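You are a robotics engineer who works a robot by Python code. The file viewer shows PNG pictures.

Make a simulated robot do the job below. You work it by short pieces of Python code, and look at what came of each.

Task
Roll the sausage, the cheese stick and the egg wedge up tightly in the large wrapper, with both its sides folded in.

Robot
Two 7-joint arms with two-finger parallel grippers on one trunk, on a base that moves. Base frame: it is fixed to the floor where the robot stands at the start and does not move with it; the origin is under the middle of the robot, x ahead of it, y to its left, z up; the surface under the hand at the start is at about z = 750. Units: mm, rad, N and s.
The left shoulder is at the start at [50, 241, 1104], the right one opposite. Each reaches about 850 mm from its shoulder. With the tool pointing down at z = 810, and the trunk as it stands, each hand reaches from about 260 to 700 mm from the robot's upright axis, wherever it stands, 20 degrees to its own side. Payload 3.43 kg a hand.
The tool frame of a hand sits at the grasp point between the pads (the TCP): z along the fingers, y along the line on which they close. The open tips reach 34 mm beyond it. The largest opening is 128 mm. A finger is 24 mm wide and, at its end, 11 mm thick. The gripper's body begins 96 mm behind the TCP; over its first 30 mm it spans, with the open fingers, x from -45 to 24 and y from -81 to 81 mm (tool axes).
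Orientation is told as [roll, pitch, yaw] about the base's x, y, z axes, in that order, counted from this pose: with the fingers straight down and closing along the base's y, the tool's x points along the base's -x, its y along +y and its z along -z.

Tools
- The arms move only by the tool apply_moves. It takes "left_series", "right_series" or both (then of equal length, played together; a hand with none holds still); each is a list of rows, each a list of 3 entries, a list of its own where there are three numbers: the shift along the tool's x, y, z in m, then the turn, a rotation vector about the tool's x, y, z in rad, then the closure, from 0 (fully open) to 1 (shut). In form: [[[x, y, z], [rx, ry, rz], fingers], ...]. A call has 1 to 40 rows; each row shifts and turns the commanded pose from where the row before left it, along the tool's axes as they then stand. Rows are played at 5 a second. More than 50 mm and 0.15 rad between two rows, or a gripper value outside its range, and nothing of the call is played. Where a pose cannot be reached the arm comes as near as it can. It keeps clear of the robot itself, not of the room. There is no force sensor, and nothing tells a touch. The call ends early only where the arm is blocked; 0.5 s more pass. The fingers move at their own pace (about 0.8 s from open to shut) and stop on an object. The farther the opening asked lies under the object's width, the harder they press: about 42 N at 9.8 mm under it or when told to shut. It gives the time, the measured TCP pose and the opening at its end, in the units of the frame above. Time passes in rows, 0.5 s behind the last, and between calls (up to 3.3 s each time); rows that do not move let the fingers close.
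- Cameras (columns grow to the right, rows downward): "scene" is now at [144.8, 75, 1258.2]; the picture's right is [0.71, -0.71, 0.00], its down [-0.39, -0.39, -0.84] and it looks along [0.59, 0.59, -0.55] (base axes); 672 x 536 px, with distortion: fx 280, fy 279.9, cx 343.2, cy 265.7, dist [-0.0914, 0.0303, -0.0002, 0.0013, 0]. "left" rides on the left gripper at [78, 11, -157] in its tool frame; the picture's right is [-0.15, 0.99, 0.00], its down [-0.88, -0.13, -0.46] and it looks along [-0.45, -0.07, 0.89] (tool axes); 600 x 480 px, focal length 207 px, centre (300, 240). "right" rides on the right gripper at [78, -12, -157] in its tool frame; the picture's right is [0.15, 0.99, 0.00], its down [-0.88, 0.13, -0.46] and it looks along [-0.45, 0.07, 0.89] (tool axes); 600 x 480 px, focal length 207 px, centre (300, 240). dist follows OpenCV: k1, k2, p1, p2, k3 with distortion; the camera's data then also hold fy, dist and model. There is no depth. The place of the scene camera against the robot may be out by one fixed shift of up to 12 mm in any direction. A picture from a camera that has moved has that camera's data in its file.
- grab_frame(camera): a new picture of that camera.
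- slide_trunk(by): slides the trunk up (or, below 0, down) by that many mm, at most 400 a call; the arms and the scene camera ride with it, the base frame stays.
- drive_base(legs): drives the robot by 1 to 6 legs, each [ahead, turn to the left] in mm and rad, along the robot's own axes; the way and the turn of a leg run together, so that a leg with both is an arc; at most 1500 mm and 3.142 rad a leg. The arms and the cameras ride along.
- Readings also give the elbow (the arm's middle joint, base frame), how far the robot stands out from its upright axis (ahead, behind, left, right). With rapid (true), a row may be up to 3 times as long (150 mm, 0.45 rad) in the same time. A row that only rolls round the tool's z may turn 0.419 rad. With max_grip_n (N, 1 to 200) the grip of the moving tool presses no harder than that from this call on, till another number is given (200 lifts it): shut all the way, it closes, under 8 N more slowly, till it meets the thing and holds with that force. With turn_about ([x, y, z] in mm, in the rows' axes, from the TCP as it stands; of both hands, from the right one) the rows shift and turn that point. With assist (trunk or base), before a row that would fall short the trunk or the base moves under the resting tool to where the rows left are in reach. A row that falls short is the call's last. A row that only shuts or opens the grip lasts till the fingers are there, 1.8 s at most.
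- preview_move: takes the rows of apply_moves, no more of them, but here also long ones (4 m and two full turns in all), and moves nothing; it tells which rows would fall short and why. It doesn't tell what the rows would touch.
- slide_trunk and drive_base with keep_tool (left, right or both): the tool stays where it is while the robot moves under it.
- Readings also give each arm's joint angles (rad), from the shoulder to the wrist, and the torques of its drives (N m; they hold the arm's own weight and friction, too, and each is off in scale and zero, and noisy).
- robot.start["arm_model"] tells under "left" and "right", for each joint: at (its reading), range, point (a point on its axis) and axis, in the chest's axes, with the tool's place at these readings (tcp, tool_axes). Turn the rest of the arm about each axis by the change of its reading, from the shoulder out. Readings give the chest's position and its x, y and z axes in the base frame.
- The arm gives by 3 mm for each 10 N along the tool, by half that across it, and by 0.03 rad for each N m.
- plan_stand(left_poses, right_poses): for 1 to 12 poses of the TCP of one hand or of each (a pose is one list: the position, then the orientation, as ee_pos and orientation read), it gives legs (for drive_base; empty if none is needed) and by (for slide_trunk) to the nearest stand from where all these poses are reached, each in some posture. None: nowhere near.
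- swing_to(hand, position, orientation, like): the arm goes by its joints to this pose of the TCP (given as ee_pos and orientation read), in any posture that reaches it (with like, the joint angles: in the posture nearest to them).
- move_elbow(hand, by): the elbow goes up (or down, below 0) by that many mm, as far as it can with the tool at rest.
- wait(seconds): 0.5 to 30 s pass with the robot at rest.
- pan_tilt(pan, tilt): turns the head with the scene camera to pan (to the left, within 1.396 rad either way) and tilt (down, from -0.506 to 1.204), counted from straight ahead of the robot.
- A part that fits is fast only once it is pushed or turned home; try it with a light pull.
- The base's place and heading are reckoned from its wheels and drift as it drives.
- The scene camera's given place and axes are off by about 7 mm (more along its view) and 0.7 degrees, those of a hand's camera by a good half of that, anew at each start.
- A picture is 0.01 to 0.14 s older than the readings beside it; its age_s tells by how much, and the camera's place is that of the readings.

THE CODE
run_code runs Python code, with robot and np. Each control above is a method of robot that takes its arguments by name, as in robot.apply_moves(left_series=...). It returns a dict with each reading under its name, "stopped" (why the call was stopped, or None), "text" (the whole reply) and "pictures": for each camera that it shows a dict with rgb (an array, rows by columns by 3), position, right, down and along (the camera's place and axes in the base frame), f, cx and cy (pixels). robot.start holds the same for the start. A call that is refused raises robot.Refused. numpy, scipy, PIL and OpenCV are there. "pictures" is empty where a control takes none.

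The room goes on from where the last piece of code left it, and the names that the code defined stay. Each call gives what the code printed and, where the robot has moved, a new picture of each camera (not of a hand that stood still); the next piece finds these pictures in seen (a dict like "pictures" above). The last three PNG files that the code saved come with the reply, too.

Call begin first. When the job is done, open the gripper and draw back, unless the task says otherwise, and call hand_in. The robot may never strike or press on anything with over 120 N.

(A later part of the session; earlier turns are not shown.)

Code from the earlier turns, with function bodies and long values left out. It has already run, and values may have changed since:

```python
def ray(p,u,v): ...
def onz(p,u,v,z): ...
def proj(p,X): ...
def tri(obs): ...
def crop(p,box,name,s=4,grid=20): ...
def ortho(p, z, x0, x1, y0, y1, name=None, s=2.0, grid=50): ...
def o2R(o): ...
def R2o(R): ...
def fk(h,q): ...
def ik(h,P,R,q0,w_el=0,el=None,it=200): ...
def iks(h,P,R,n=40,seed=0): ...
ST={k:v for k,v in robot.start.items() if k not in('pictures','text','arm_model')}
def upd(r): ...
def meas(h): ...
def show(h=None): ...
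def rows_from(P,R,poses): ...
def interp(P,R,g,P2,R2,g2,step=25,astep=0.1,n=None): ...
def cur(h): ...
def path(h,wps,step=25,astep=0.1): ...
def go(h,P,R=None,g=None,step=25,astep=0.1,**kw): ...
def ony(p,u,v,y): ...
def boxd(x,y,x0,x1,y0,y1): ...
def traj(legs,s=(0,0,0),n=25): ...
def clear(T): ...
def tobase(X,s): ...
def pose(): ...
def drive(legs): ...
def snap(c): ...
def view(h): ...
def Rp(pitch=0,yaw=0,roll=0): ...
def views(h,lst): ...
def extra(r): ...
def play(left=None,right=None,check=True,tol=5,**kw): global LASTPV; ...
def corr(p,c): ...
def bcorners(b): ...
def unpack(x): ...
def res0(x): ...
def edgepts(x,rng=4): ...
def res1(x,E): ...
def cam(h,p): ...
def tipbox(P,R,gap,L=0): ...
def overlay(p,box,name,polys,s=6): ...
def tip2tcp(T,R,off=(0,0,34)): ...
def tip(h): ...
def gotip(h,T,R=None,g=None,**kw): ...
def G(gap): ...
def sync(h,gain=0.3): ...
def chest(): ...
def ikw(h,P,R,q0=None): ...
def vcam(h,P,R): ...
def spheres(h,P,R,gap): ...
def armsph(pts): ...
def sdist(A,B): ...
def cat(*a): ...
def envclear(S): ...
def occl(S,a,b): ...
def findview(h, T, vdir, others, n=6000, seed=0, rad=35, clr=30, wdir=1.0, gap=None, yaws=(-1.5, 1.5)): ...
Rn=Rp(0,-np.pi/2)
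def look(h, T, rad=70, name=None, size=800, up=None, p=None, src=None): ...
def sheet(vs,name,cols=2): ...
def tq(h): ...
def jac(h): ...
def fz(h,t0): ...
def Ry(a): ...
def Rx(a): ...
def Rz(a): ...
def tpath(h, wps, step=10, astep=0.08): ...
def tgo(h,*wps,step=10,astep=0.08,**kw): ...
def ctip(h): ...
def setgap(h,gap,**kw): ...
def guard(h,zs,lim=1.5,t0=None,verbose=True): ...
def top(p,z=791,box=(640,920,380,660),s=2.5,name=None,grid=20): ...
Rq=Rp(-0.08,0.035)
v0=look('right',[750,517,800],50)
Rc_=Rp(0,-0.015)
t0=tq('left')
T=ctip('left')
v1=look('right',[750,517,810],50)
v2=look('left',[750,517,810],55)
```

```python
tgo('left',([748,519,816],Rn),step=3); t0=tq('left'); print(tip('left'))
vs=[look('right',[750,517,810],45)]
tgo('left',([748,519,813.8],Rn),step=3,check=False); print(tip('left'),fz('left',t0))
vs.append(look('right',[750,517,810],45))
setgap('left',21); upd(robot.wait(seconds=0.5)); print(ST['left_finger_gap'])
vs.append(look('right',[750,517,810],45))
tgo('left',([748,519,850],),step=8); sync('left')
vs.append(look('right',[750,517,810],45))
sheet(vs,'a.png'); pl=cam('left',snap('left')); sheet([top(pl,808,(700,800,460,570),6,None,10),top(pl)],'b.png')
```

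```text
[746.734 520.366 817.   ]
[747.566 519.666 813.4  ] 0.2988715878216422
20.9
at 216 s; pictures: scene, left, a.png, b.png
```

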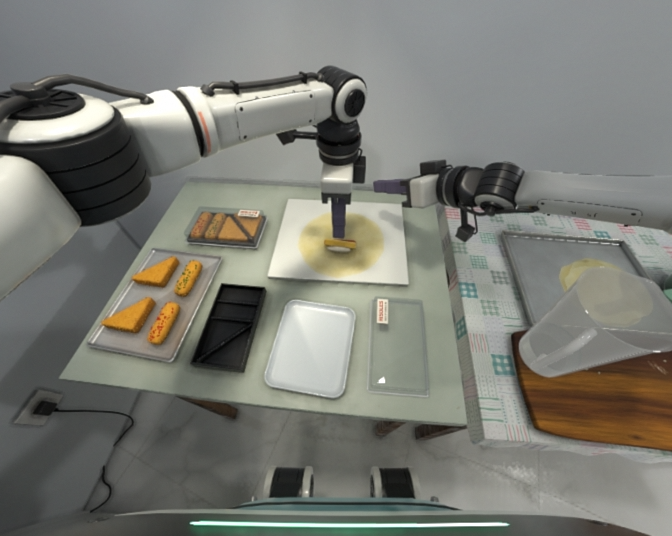

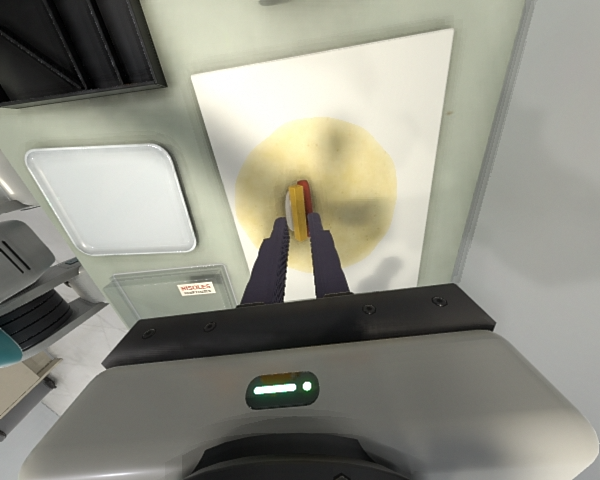

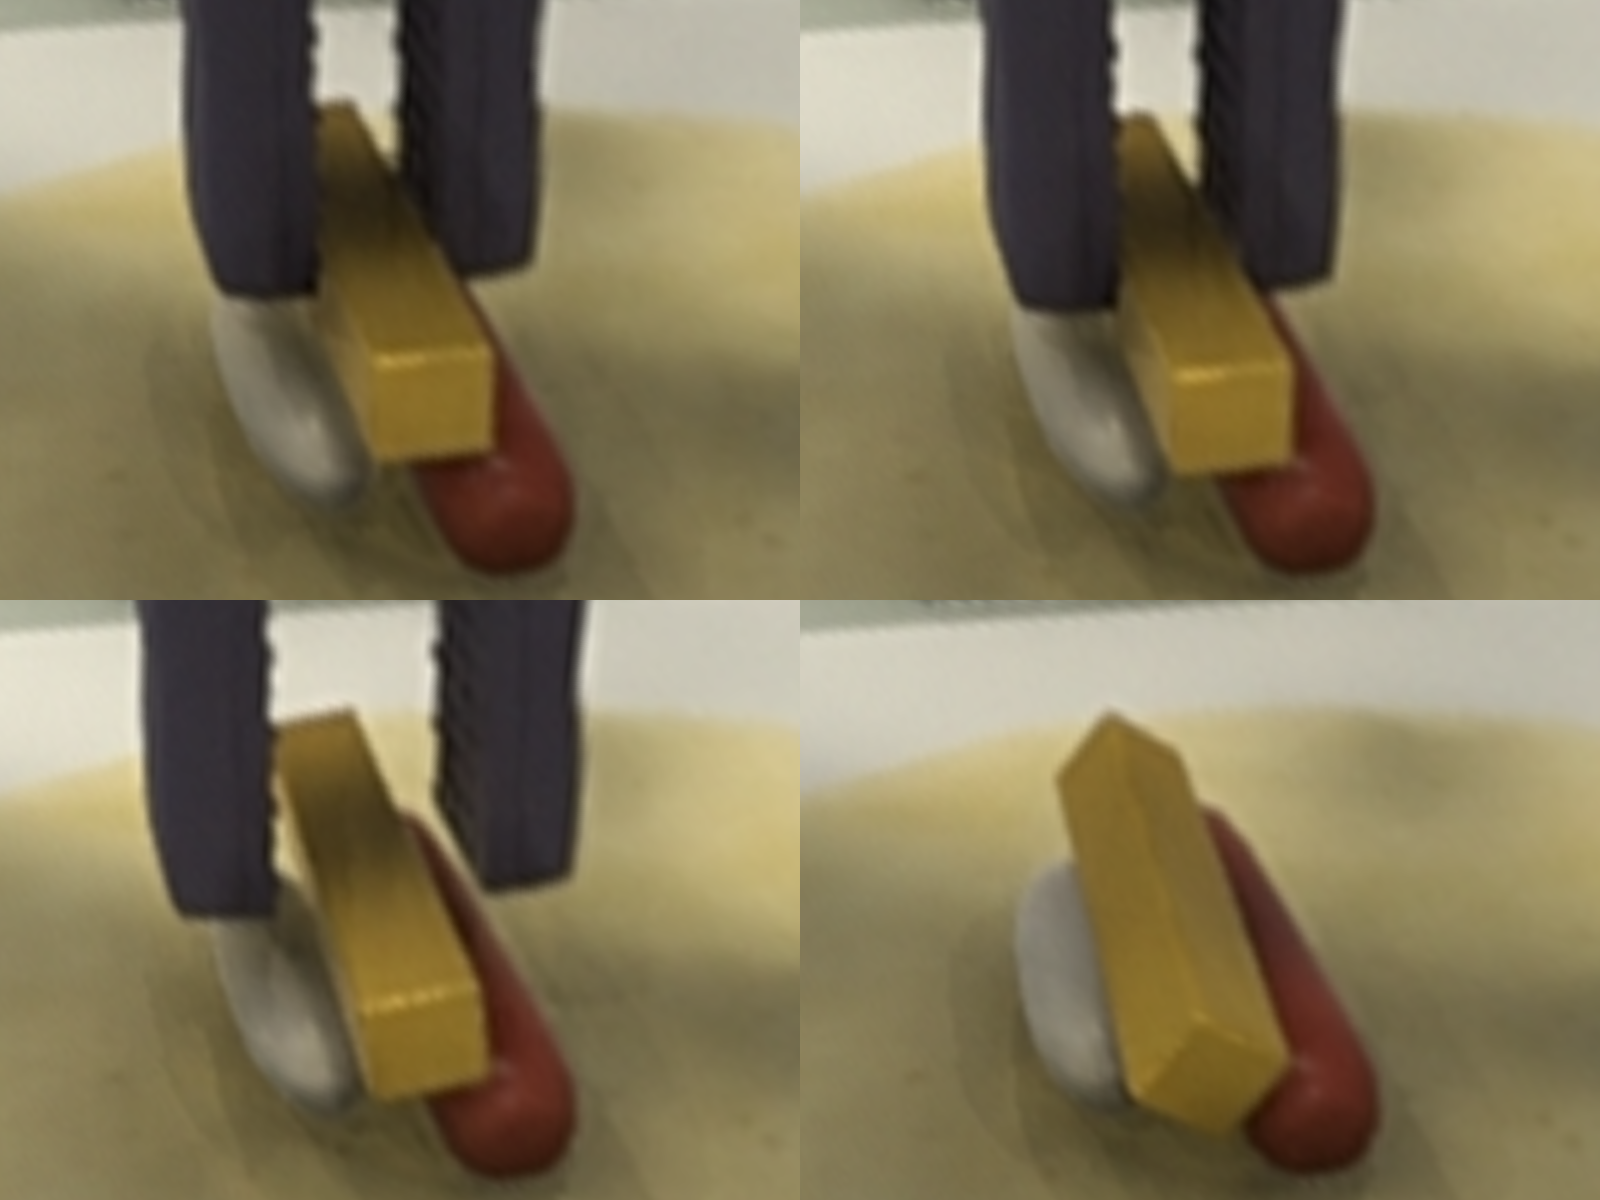

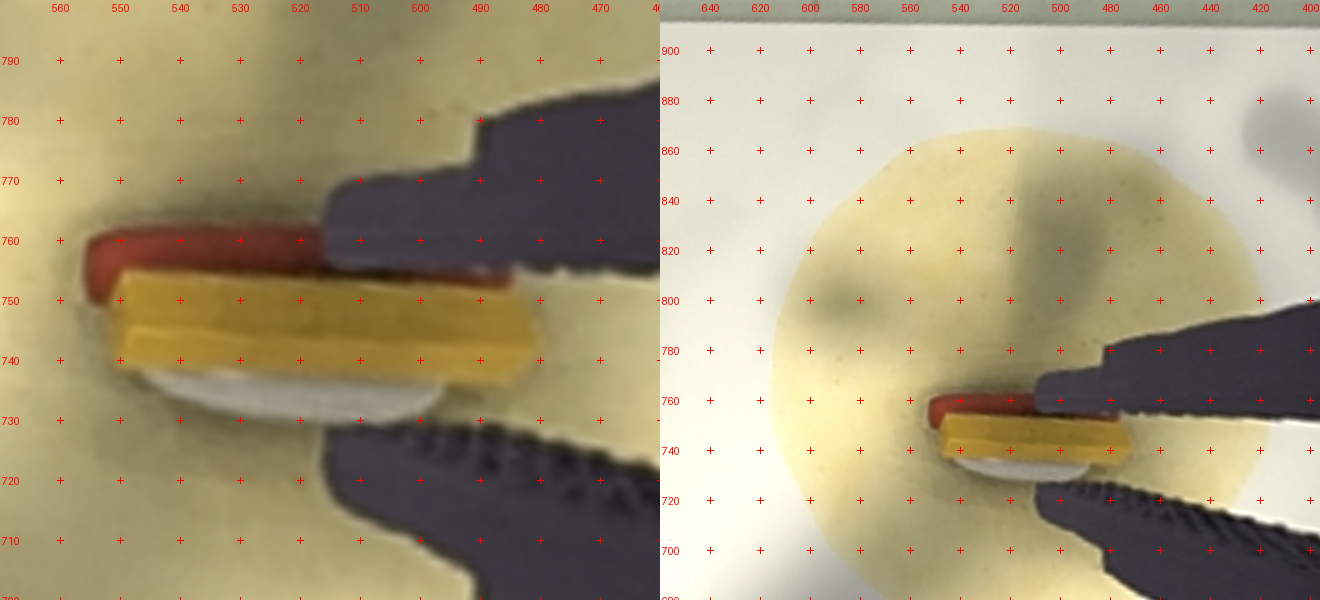

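```python
tgo('left',([674.5,517.5,840],Rn,G(22)),step=15,max_grip_n=200); sync('left')
tgo('left',([674.5,517.5,798],Rn),step=12); sync('left'); print(tip('left'),ST['left_finger_gap'])
v1=look('right',[715,517,805],65); v2=look('left',[700,517,795],60)
sheet([v1,v2],'a.png'); top(v2['src'],792,(640,780,440,600),5,'b.png',10)
```

```text
[673.798 517.932 798.1  ] 21.6
at 219 s; pictures: scene, left, a.png, b.png
```

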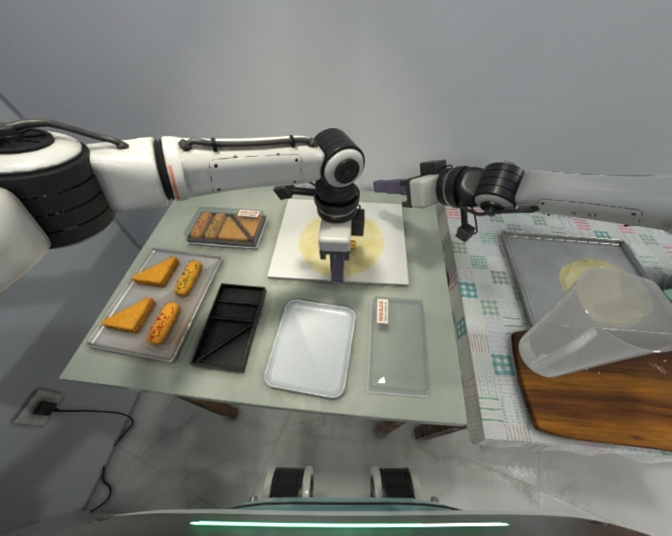

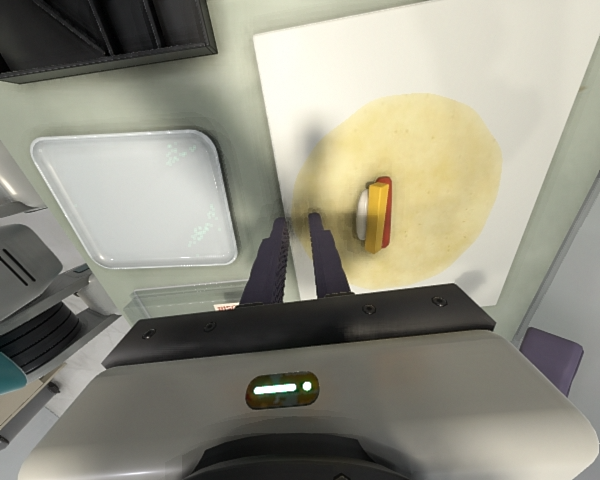

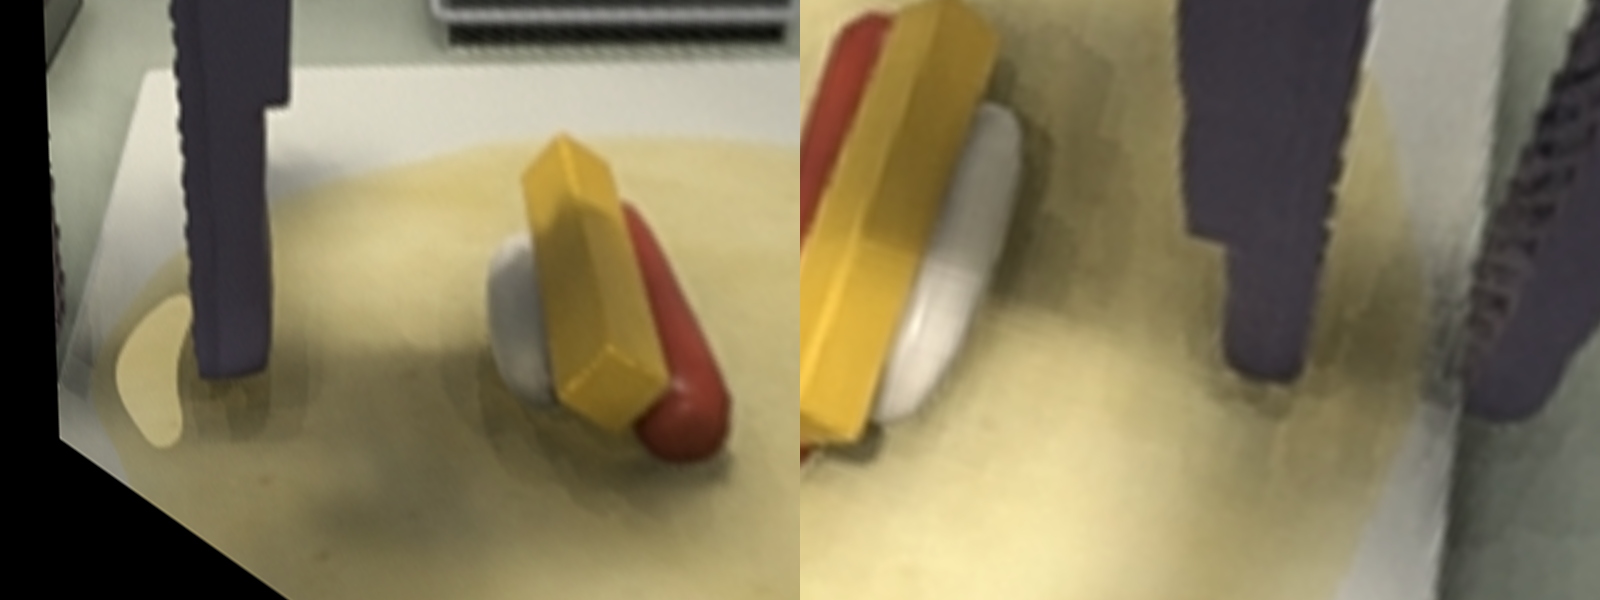

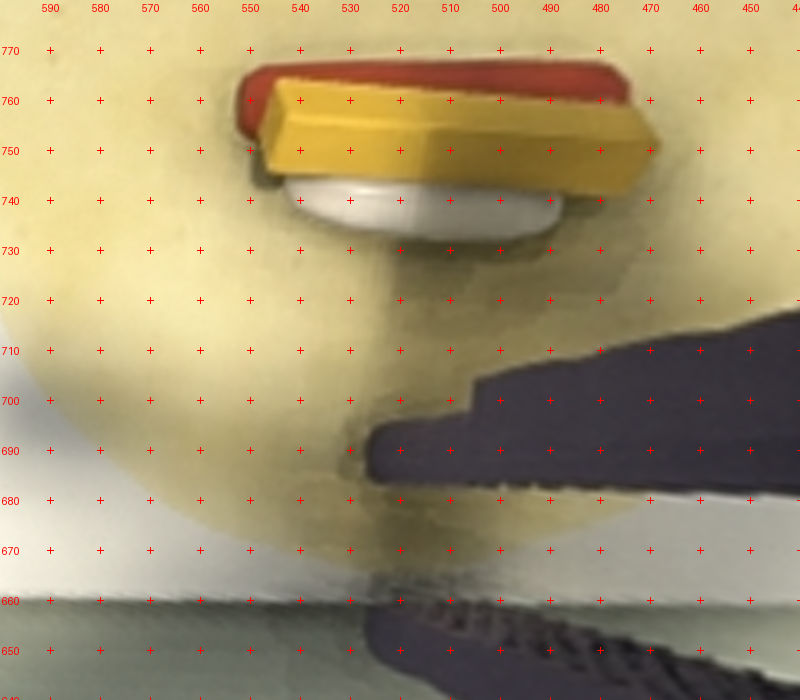

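```python
t0=tq('left')
guard('left',[795,793,792,791,790.3],lim=4,t0=t0)
setgap('left',12,max_grip_n=10); setgap('left',6); go('left',None,None,1.0,check=False); upd(robot.wait(seconds=0.5)); print(ST['left_finger_gap'],tip('left'))
vs=[look('right',[715,517,805],65)]
tgo('left',([675,517.5,797],),([678,517.5,808],),([684,517.5,818],),step=4); print(ST['left_finger_gap'])
vs.append(look('right',[715,517,810],65))
tgo('left',([692,517.5,828],),([701,517.5,834],),([712,517.5,838],),([721,517.5,839],),step=5)
vs.append(look('right',[725,517,815],65)); vs.append(look('left',[725,517,810],90))
sheet(vs,'a.png')
```

```text
guard [(795.0, 794.3, 0.1), (793.0, 793.4, 1.2), (792.0, 793.3, 3.7), (791.0, 793.3, 5.3)]
0.1 [674.036 516.598 792.9  ]
0.1
at 229 s; pictures: scene, left, a.png
```

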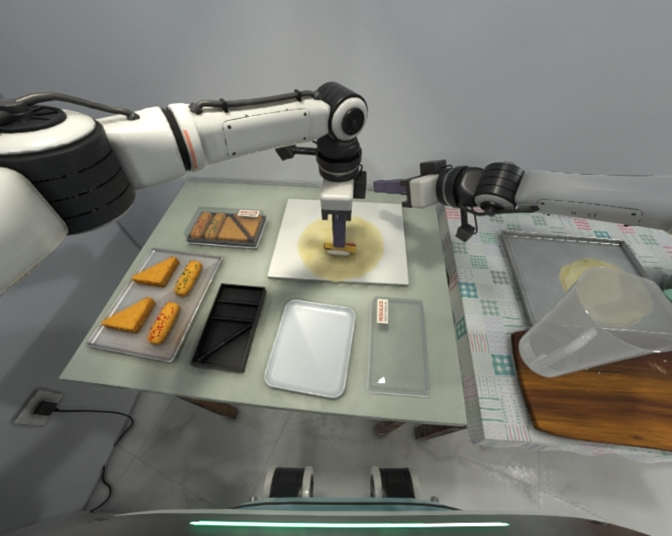

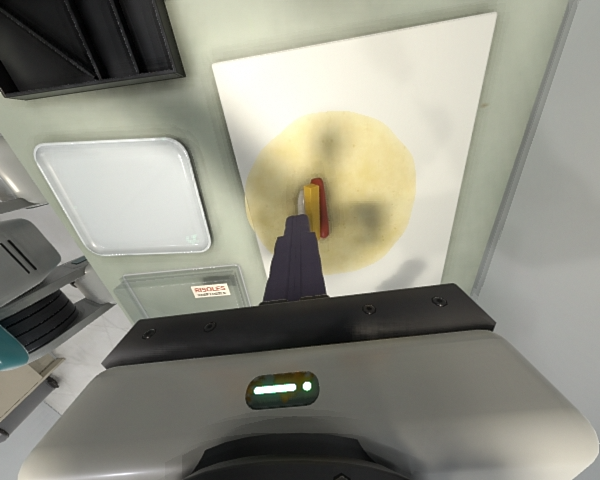

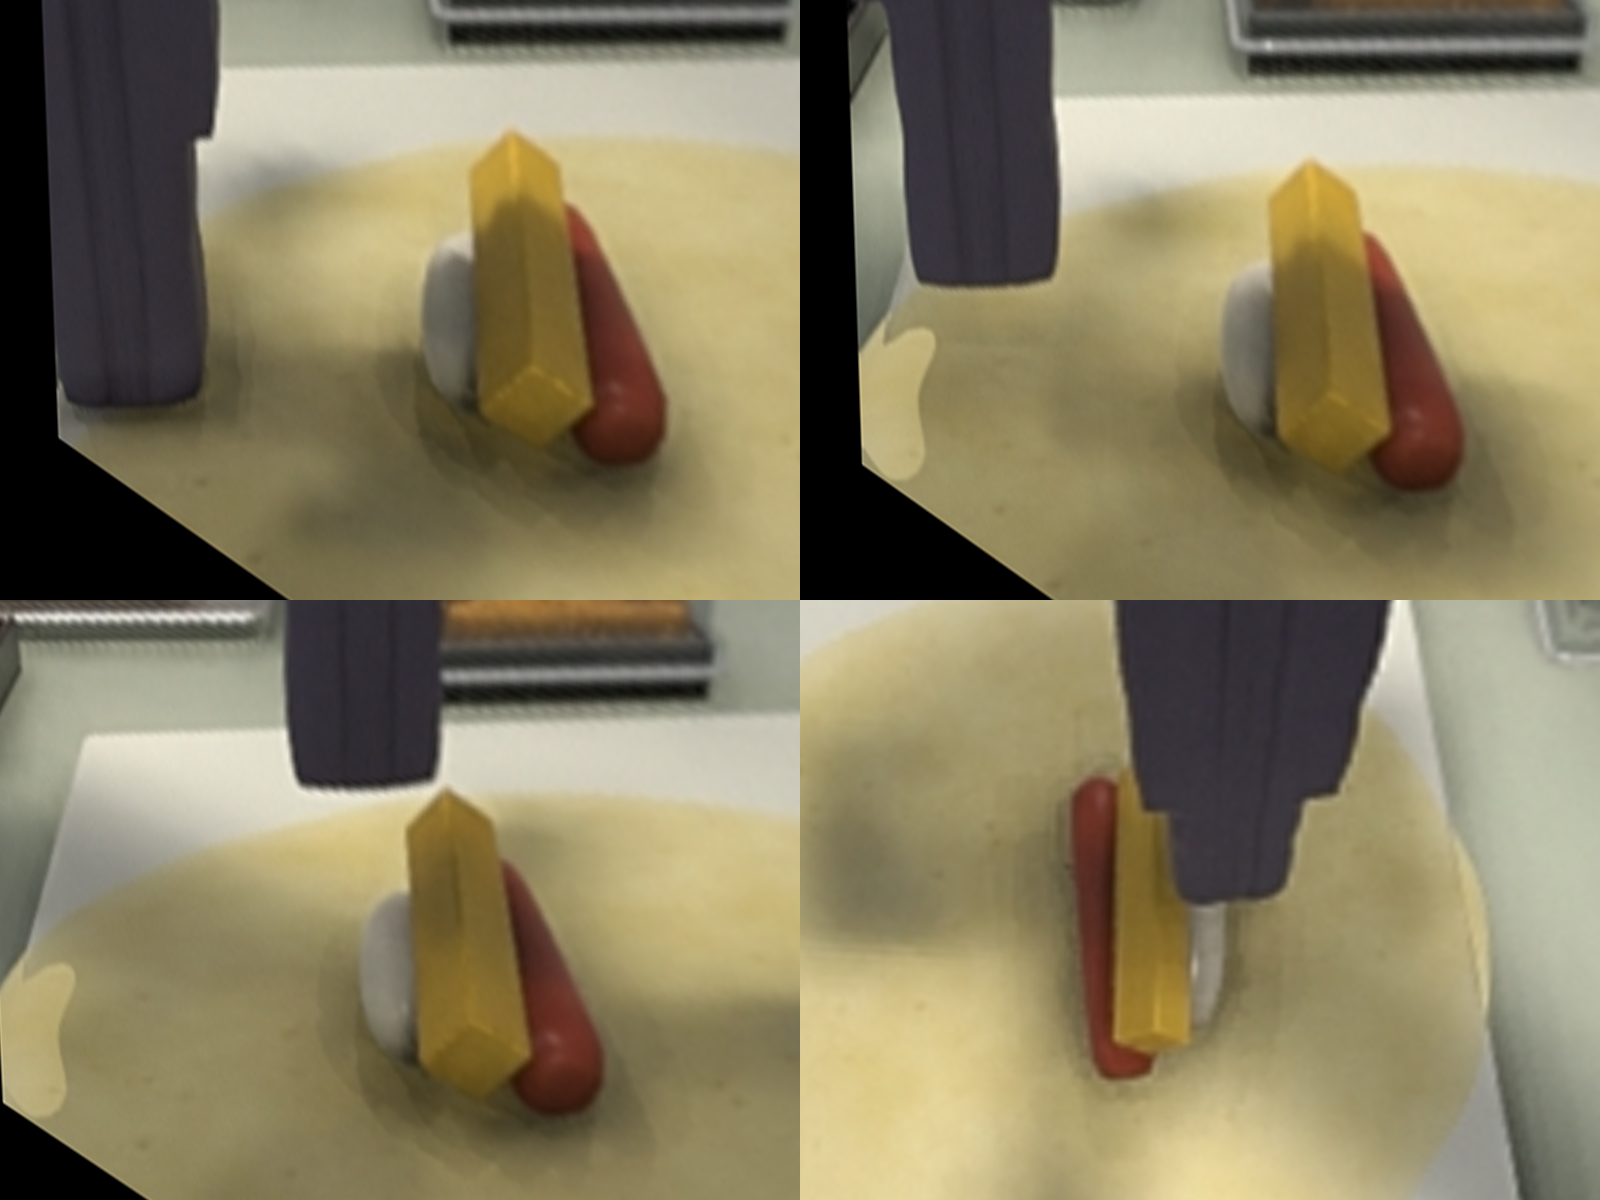

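```python
tgo('left',([698,517.5,830],Rn),([698,517.5,798],Rn),step=10); sync('left'); t0=tq('left')
guard('left',[795,794,793.2,792.5,791.8],lim=1.8,t0=t0)
T=ctip('left'); tgo('left',(T+[12,0,0],),step=2,check=False)
T=ctip('left'); tgo('left',(T+[0,0,4],),step=4,check=False); tgo('left',(T+[-5,0,20],),step=10)
Rn2=Ry(-0.028)@Rn
tgo('left',([676,517.5,810],Rn2,G(22)),([676,517.5,798],Rn2),step=10,max_grip_n=200); sync('left'); print(tip('left'),ST['left_finger_gap'],ST['left_orientation'])
v1=look('right',[715,517,805],65); v2=look('left',[700,517,795],60)
sheet([v1,v2],'a.png'); top(v2['src'],792,(640,780,440,600),5,'b.png',10)
```

```text
guard [(795.0, 795.0, -0.3), (794.0, 794.4, -0.1), (793.2, 793.3, 0.5), (792.5, 793.3, 1.9)]
[676.416 517.101 799.01 ] 22.0 [0.024, 0.0, -1.569]
at 237 s; pictures: scene, left, a.png, b.png
```

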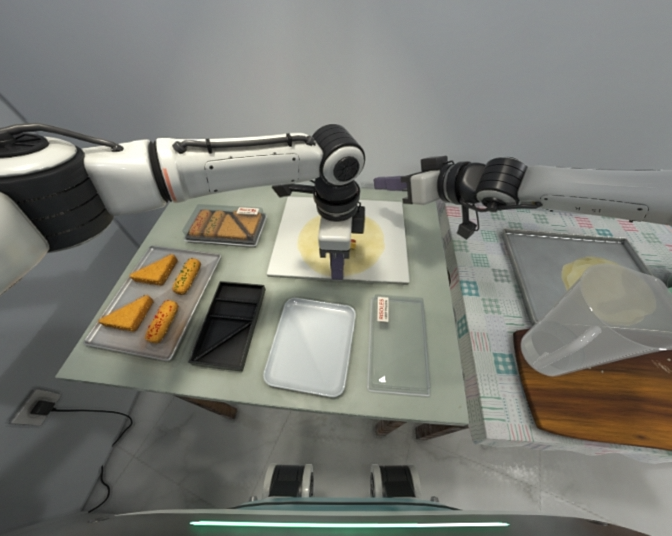

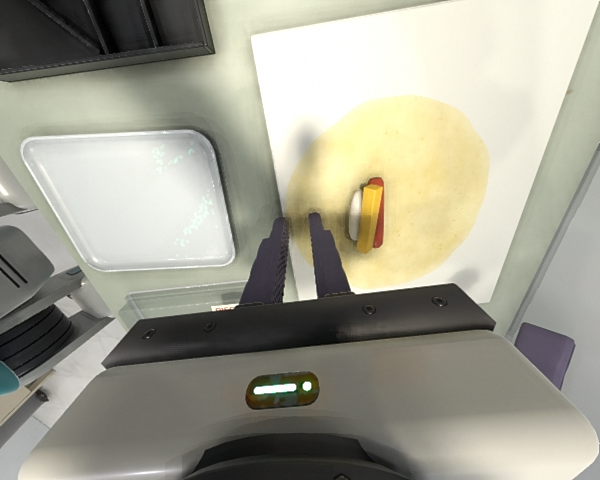

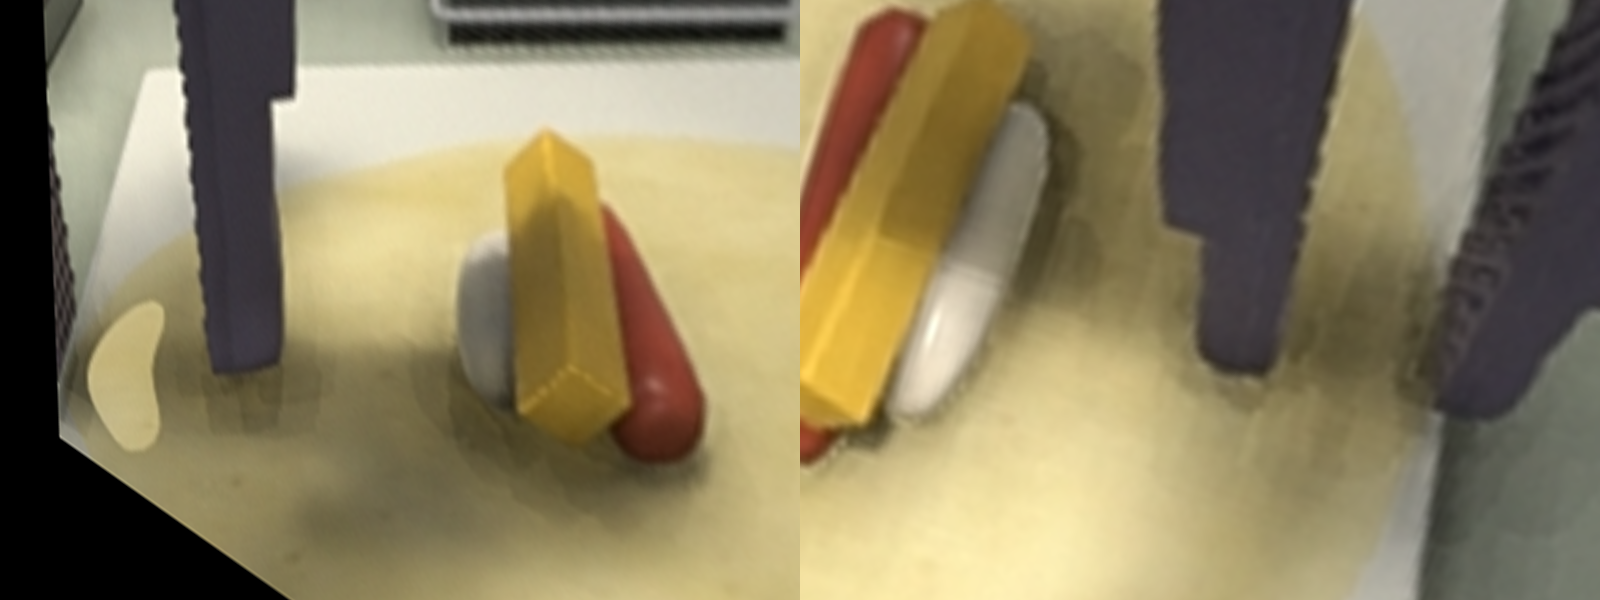

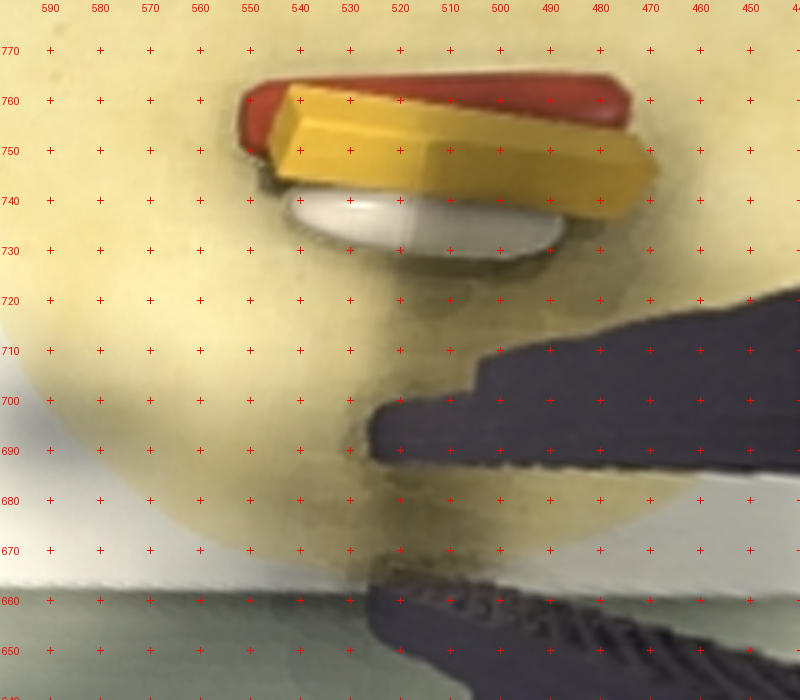

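```python
Rn3=Ry(0.03)@Rn
tgo('left',([672,517.5,799],Rn3),step=10); sync('left'); t0=tq('left')
guard('left',[795.5,794.5,793.5,792.7,792],lim=2.5,t0=t0)
T=ctip('left'); tgo('left',(T+[11,0,0],),step=2,check=False)
T=ctip('left'); tgo('left',(T+[0,0,7],),step=4,check=False)
tgo('left',([680,517.5,798],Rn2),step=10); sync('left'); print(tip('left'),ST['left_finger_gap'],ST['left_orientation'])
v1=look('right',[715,517,805],65); v2=look('left',[700,517,795],60)
sheet([v1,v2],'a.png'); top(v2['src'],792,(640,780,440,600),5,'b.png',10)
```

```text
guard [(795.5, 794.8, -0.2), (794.5, 794.3, -0.4), (793.5, 794.1, 1.7), (792.7, 794.1, 0.7), (792.0, 794.0, 3.7)]
[679.884 516.635 797.812] 22.0 [0.026, 0.001, -1.57]
at 242 s; pictures: scene, left, a.png, b.png
```

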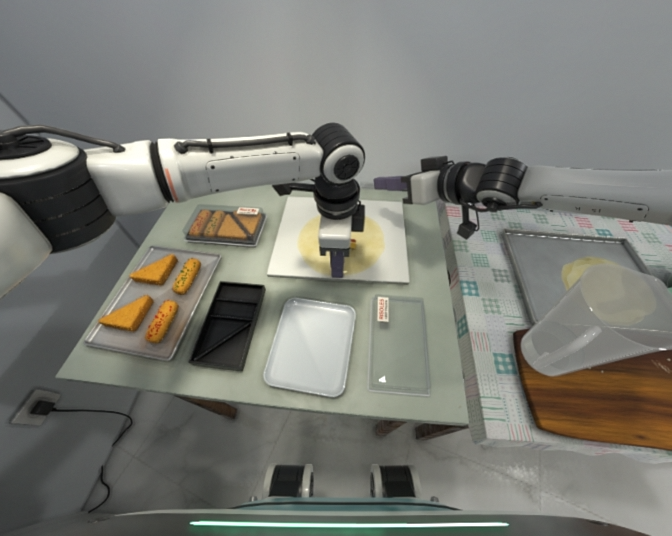

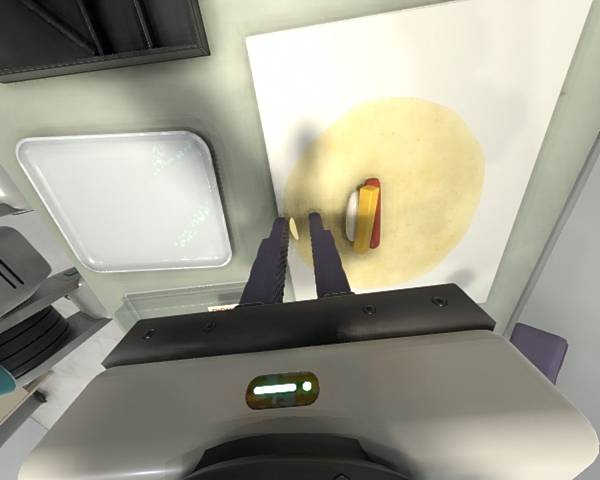

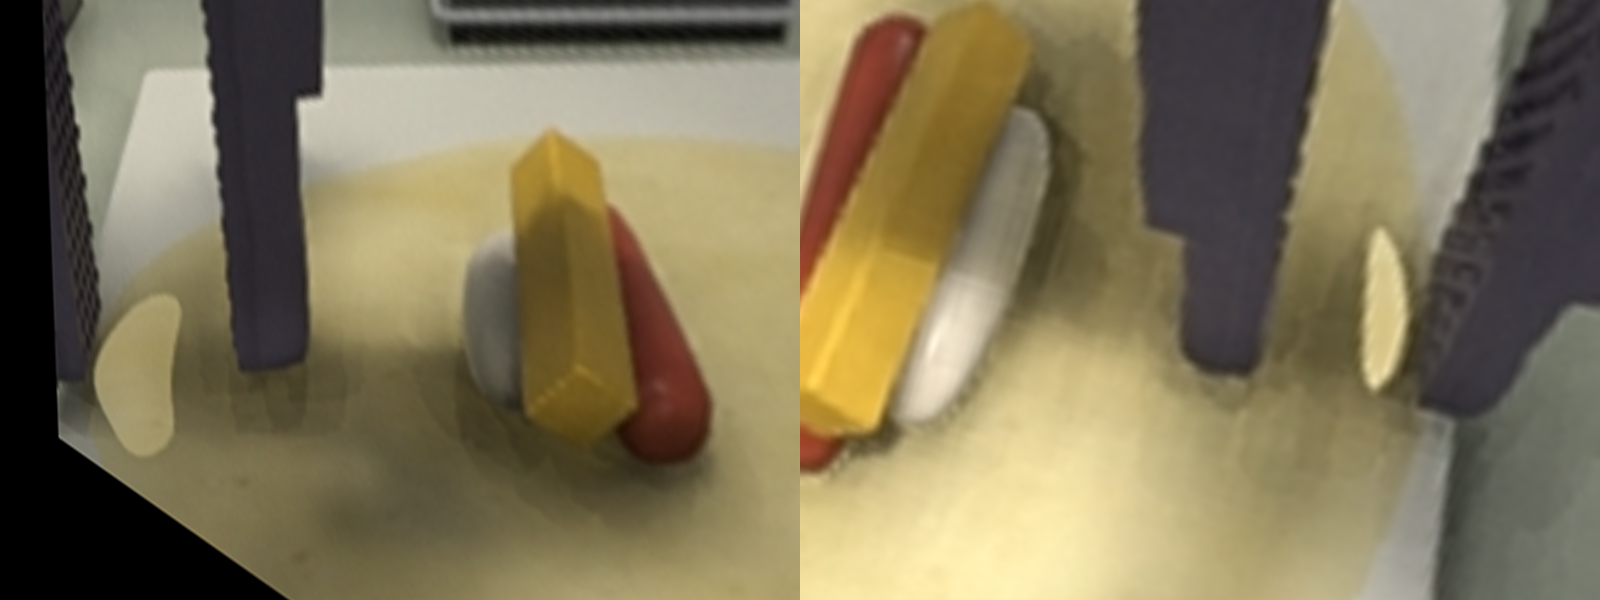

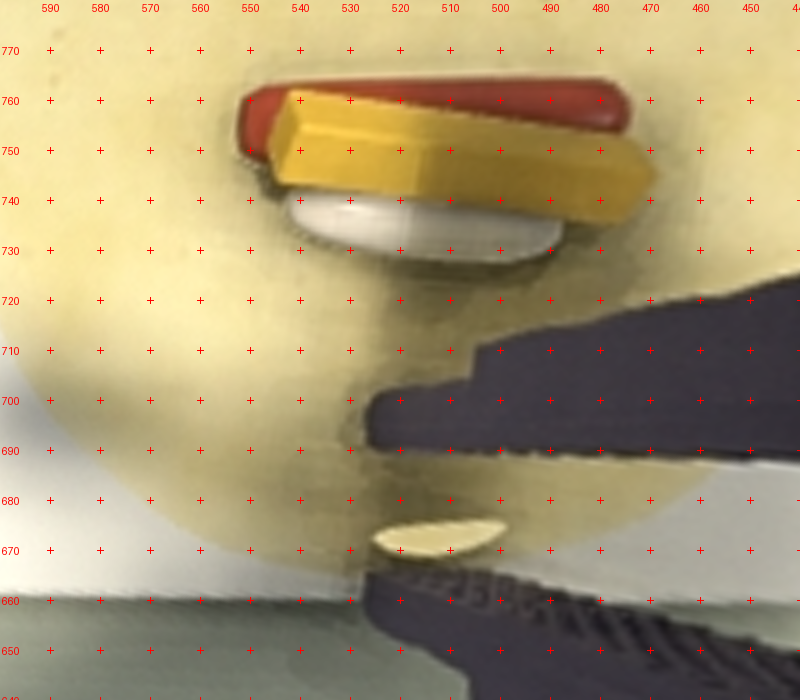

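```python
tgo('left',([675,517.5,797],Rn2),step=10); sync('left'); t0=tq('left')
guard('left',[794.5,793,792,791,790.3,789.6],lim=5.5,t0=t0)
vs=[look('right',[700,517,800],50)]
setgap('left',15,max_grip_n=10); print(ST['left_finger_gap'],tip('left'),ST['left_orientation'],fz('left',t0))
vs.append(look('right',[700,517,800],50)); vs.append(look('left',[690,517,795],50))
sheet(vs,'a.png')
```

```text
guard [(794.5, 795.2, -0.3), (793.0, 792.6, 0.0), (792.0, 792.3, 0.9), (791.0, 792.2, 4.0), (790.3, 792.1, 2.9), (789.6, 792.1, 5.0)]
13.4 [675.788 517.06  792.217] [0.032, -0.001, -1.576] 5.578982335600769
at 246 s; pictures: scene, left, a.png
```

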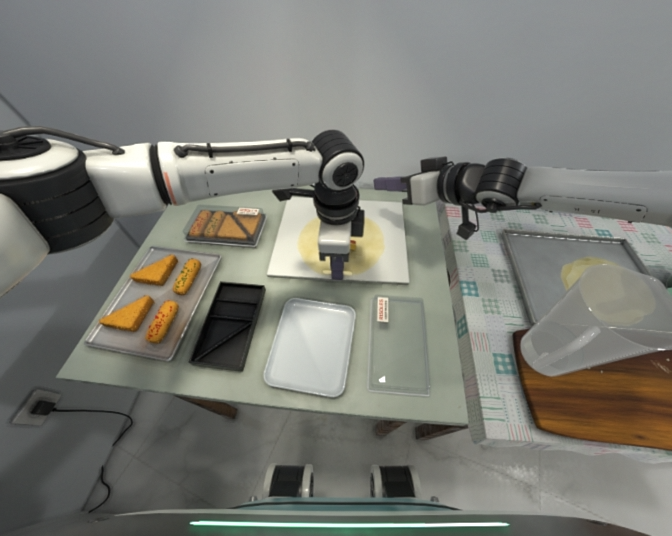

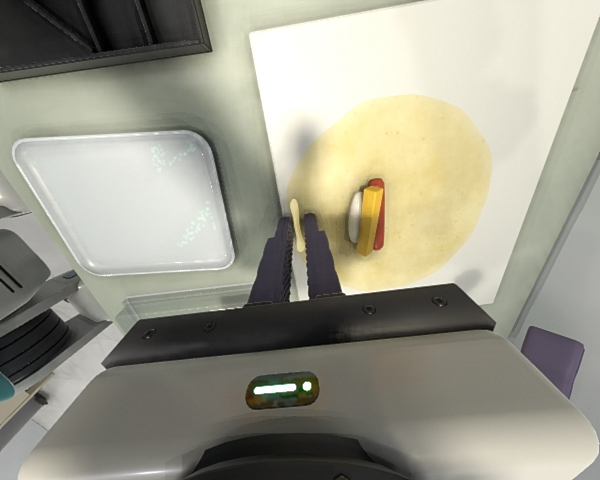

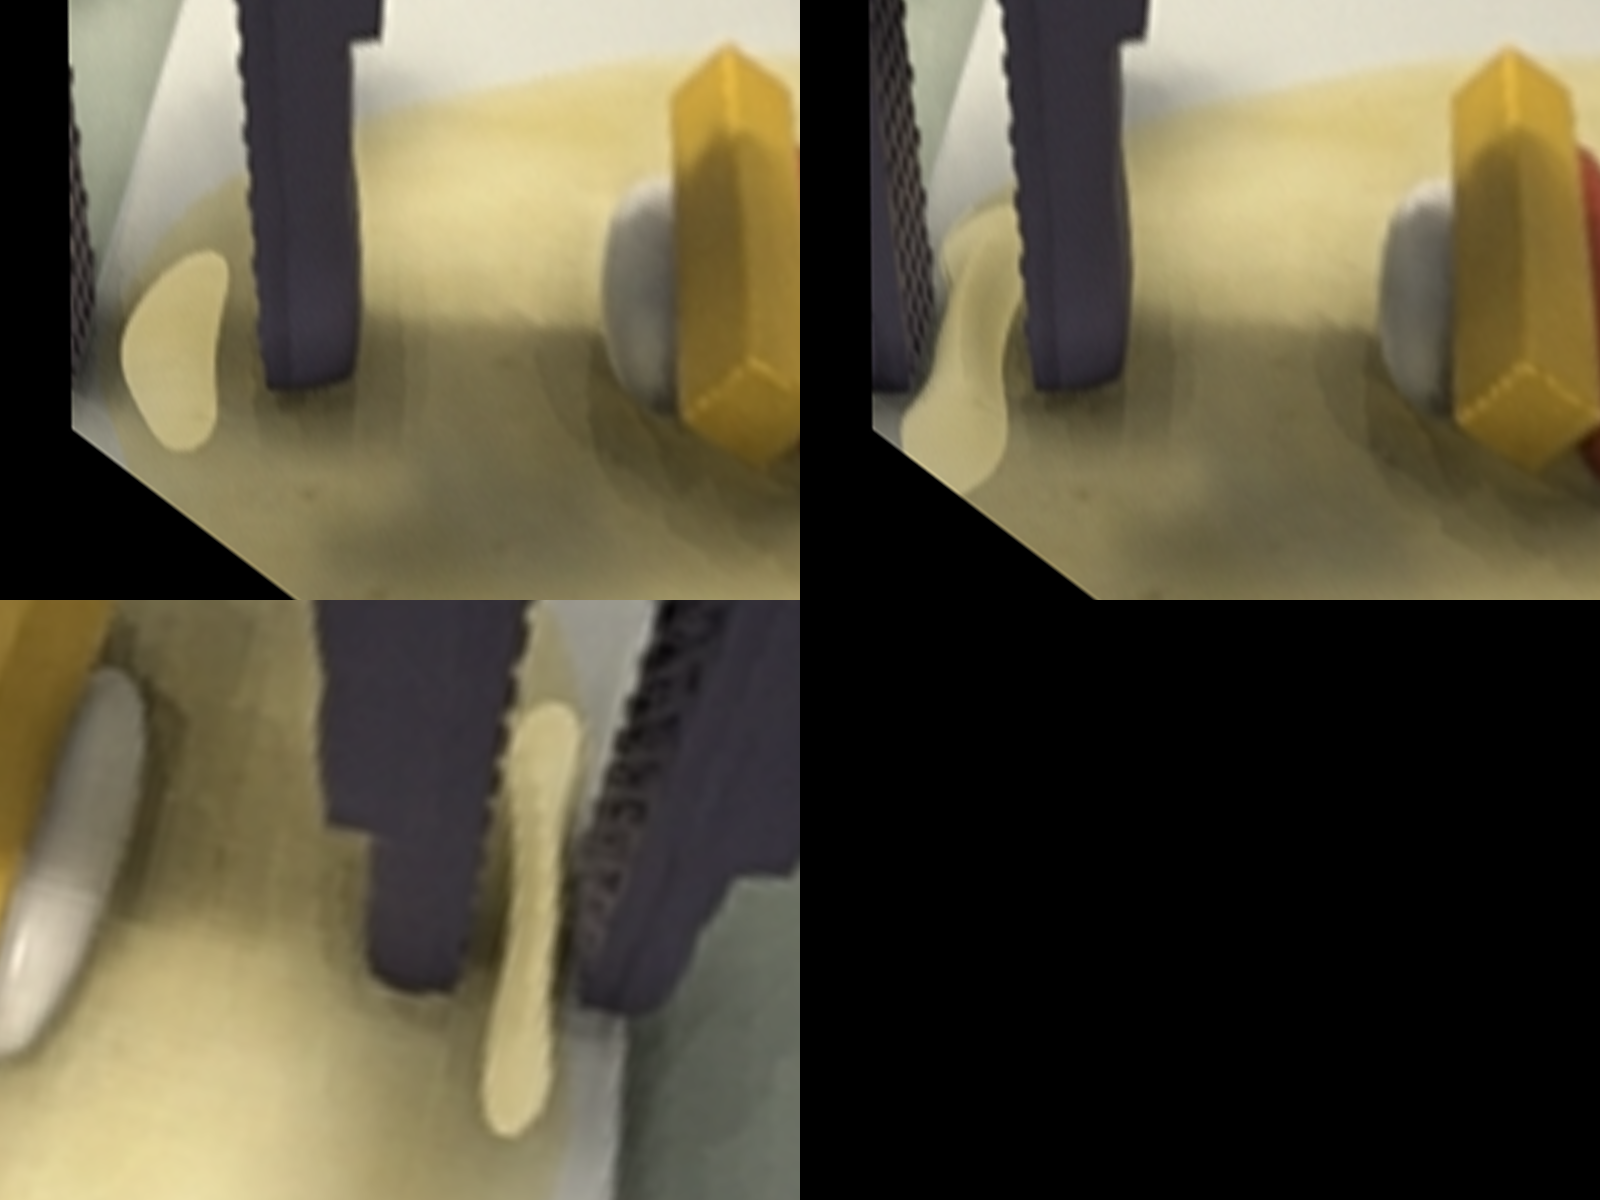

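```python
setgap('left',7); go('left',None,None,1.0,check=False); upd(robot.wait(seconds=0.5)); print(ST['left_finger_gap'],tip('left'))
vs=[look('right',[715,517,805],65)]
if ST['left_finger_gap']>1:
    tgo('left',([676,517.5,797],),([679,517.5,808],Rn),([684,517.5,817],),step=4); print(ST['left_finger_gap'])
    vs.append(look('right',[715,517,810],65))
    tgo('left',([692,517.5,826],),([701,517.5,832],),([711,517.5,835.5],),([719,517.5,836.5],),step=5)
    vs.append(look('right',[725,517,815],65)); vs.append(look('left',[725,517,810],90))
sheet(vs,'a.png')
```

```text
2.4 [675.321 516.926 792.419]
2.6
at 254 s; pictures: scene, left, a.png
```

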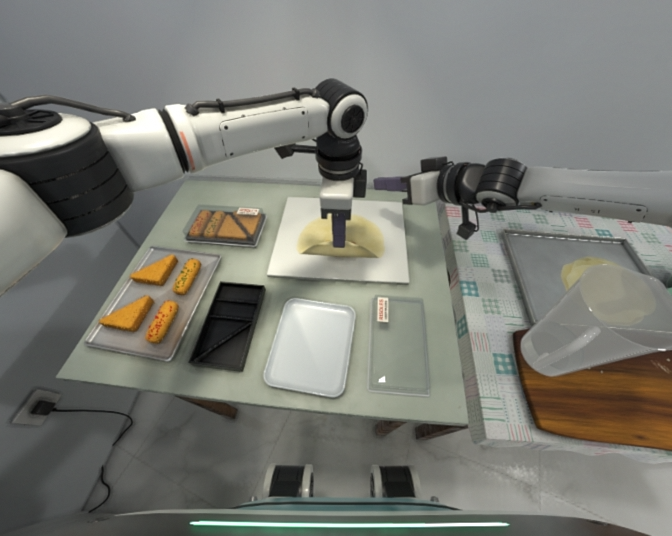

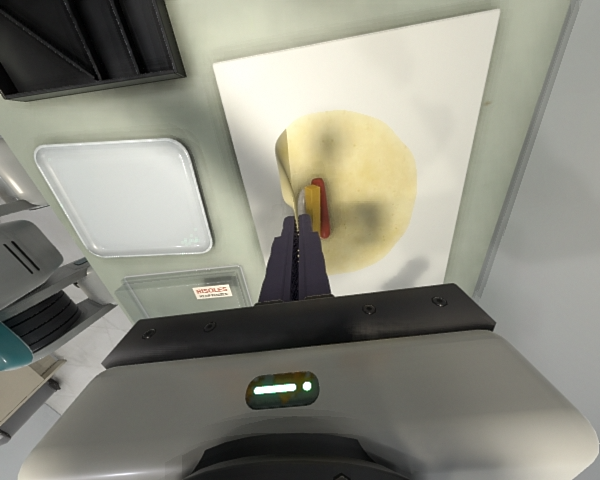

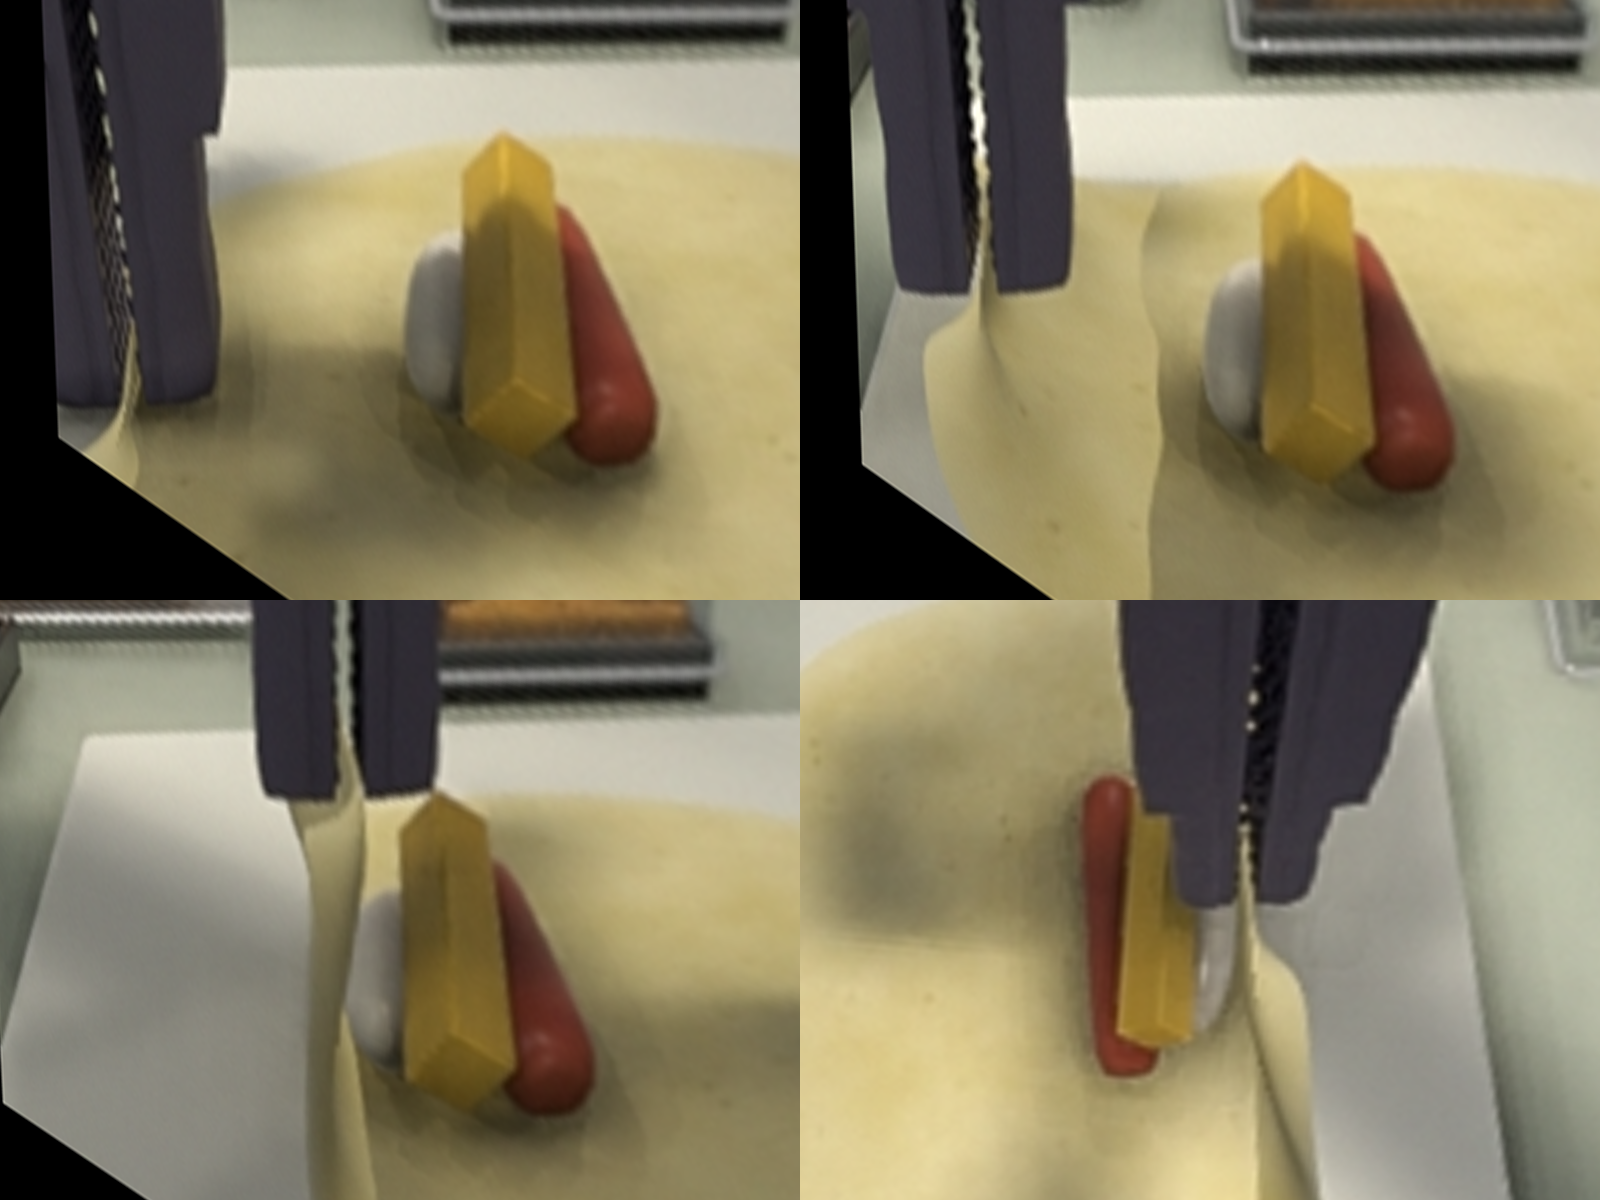

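```python
tgo('left',([729,517.5,835],),([738,517.5,831],),([746,517.5,826],),step=4)
vs=[look('right',[735,517,812],55)]
tgo('left',([752,517.5,822.5],),step=3); print(tip('left'),ST['left_finger_gap'])
vs.append(look('right',[735,517,812],55)); vs.append(look('left',[735,517,810],70)); vs.append(look('scene',[740,517,800],120))
sheet(vs,'a.png')
```

```text
[752.668 518.2   824.   ] 2.6
at 257 s; pictures: scene, left, a.png
```

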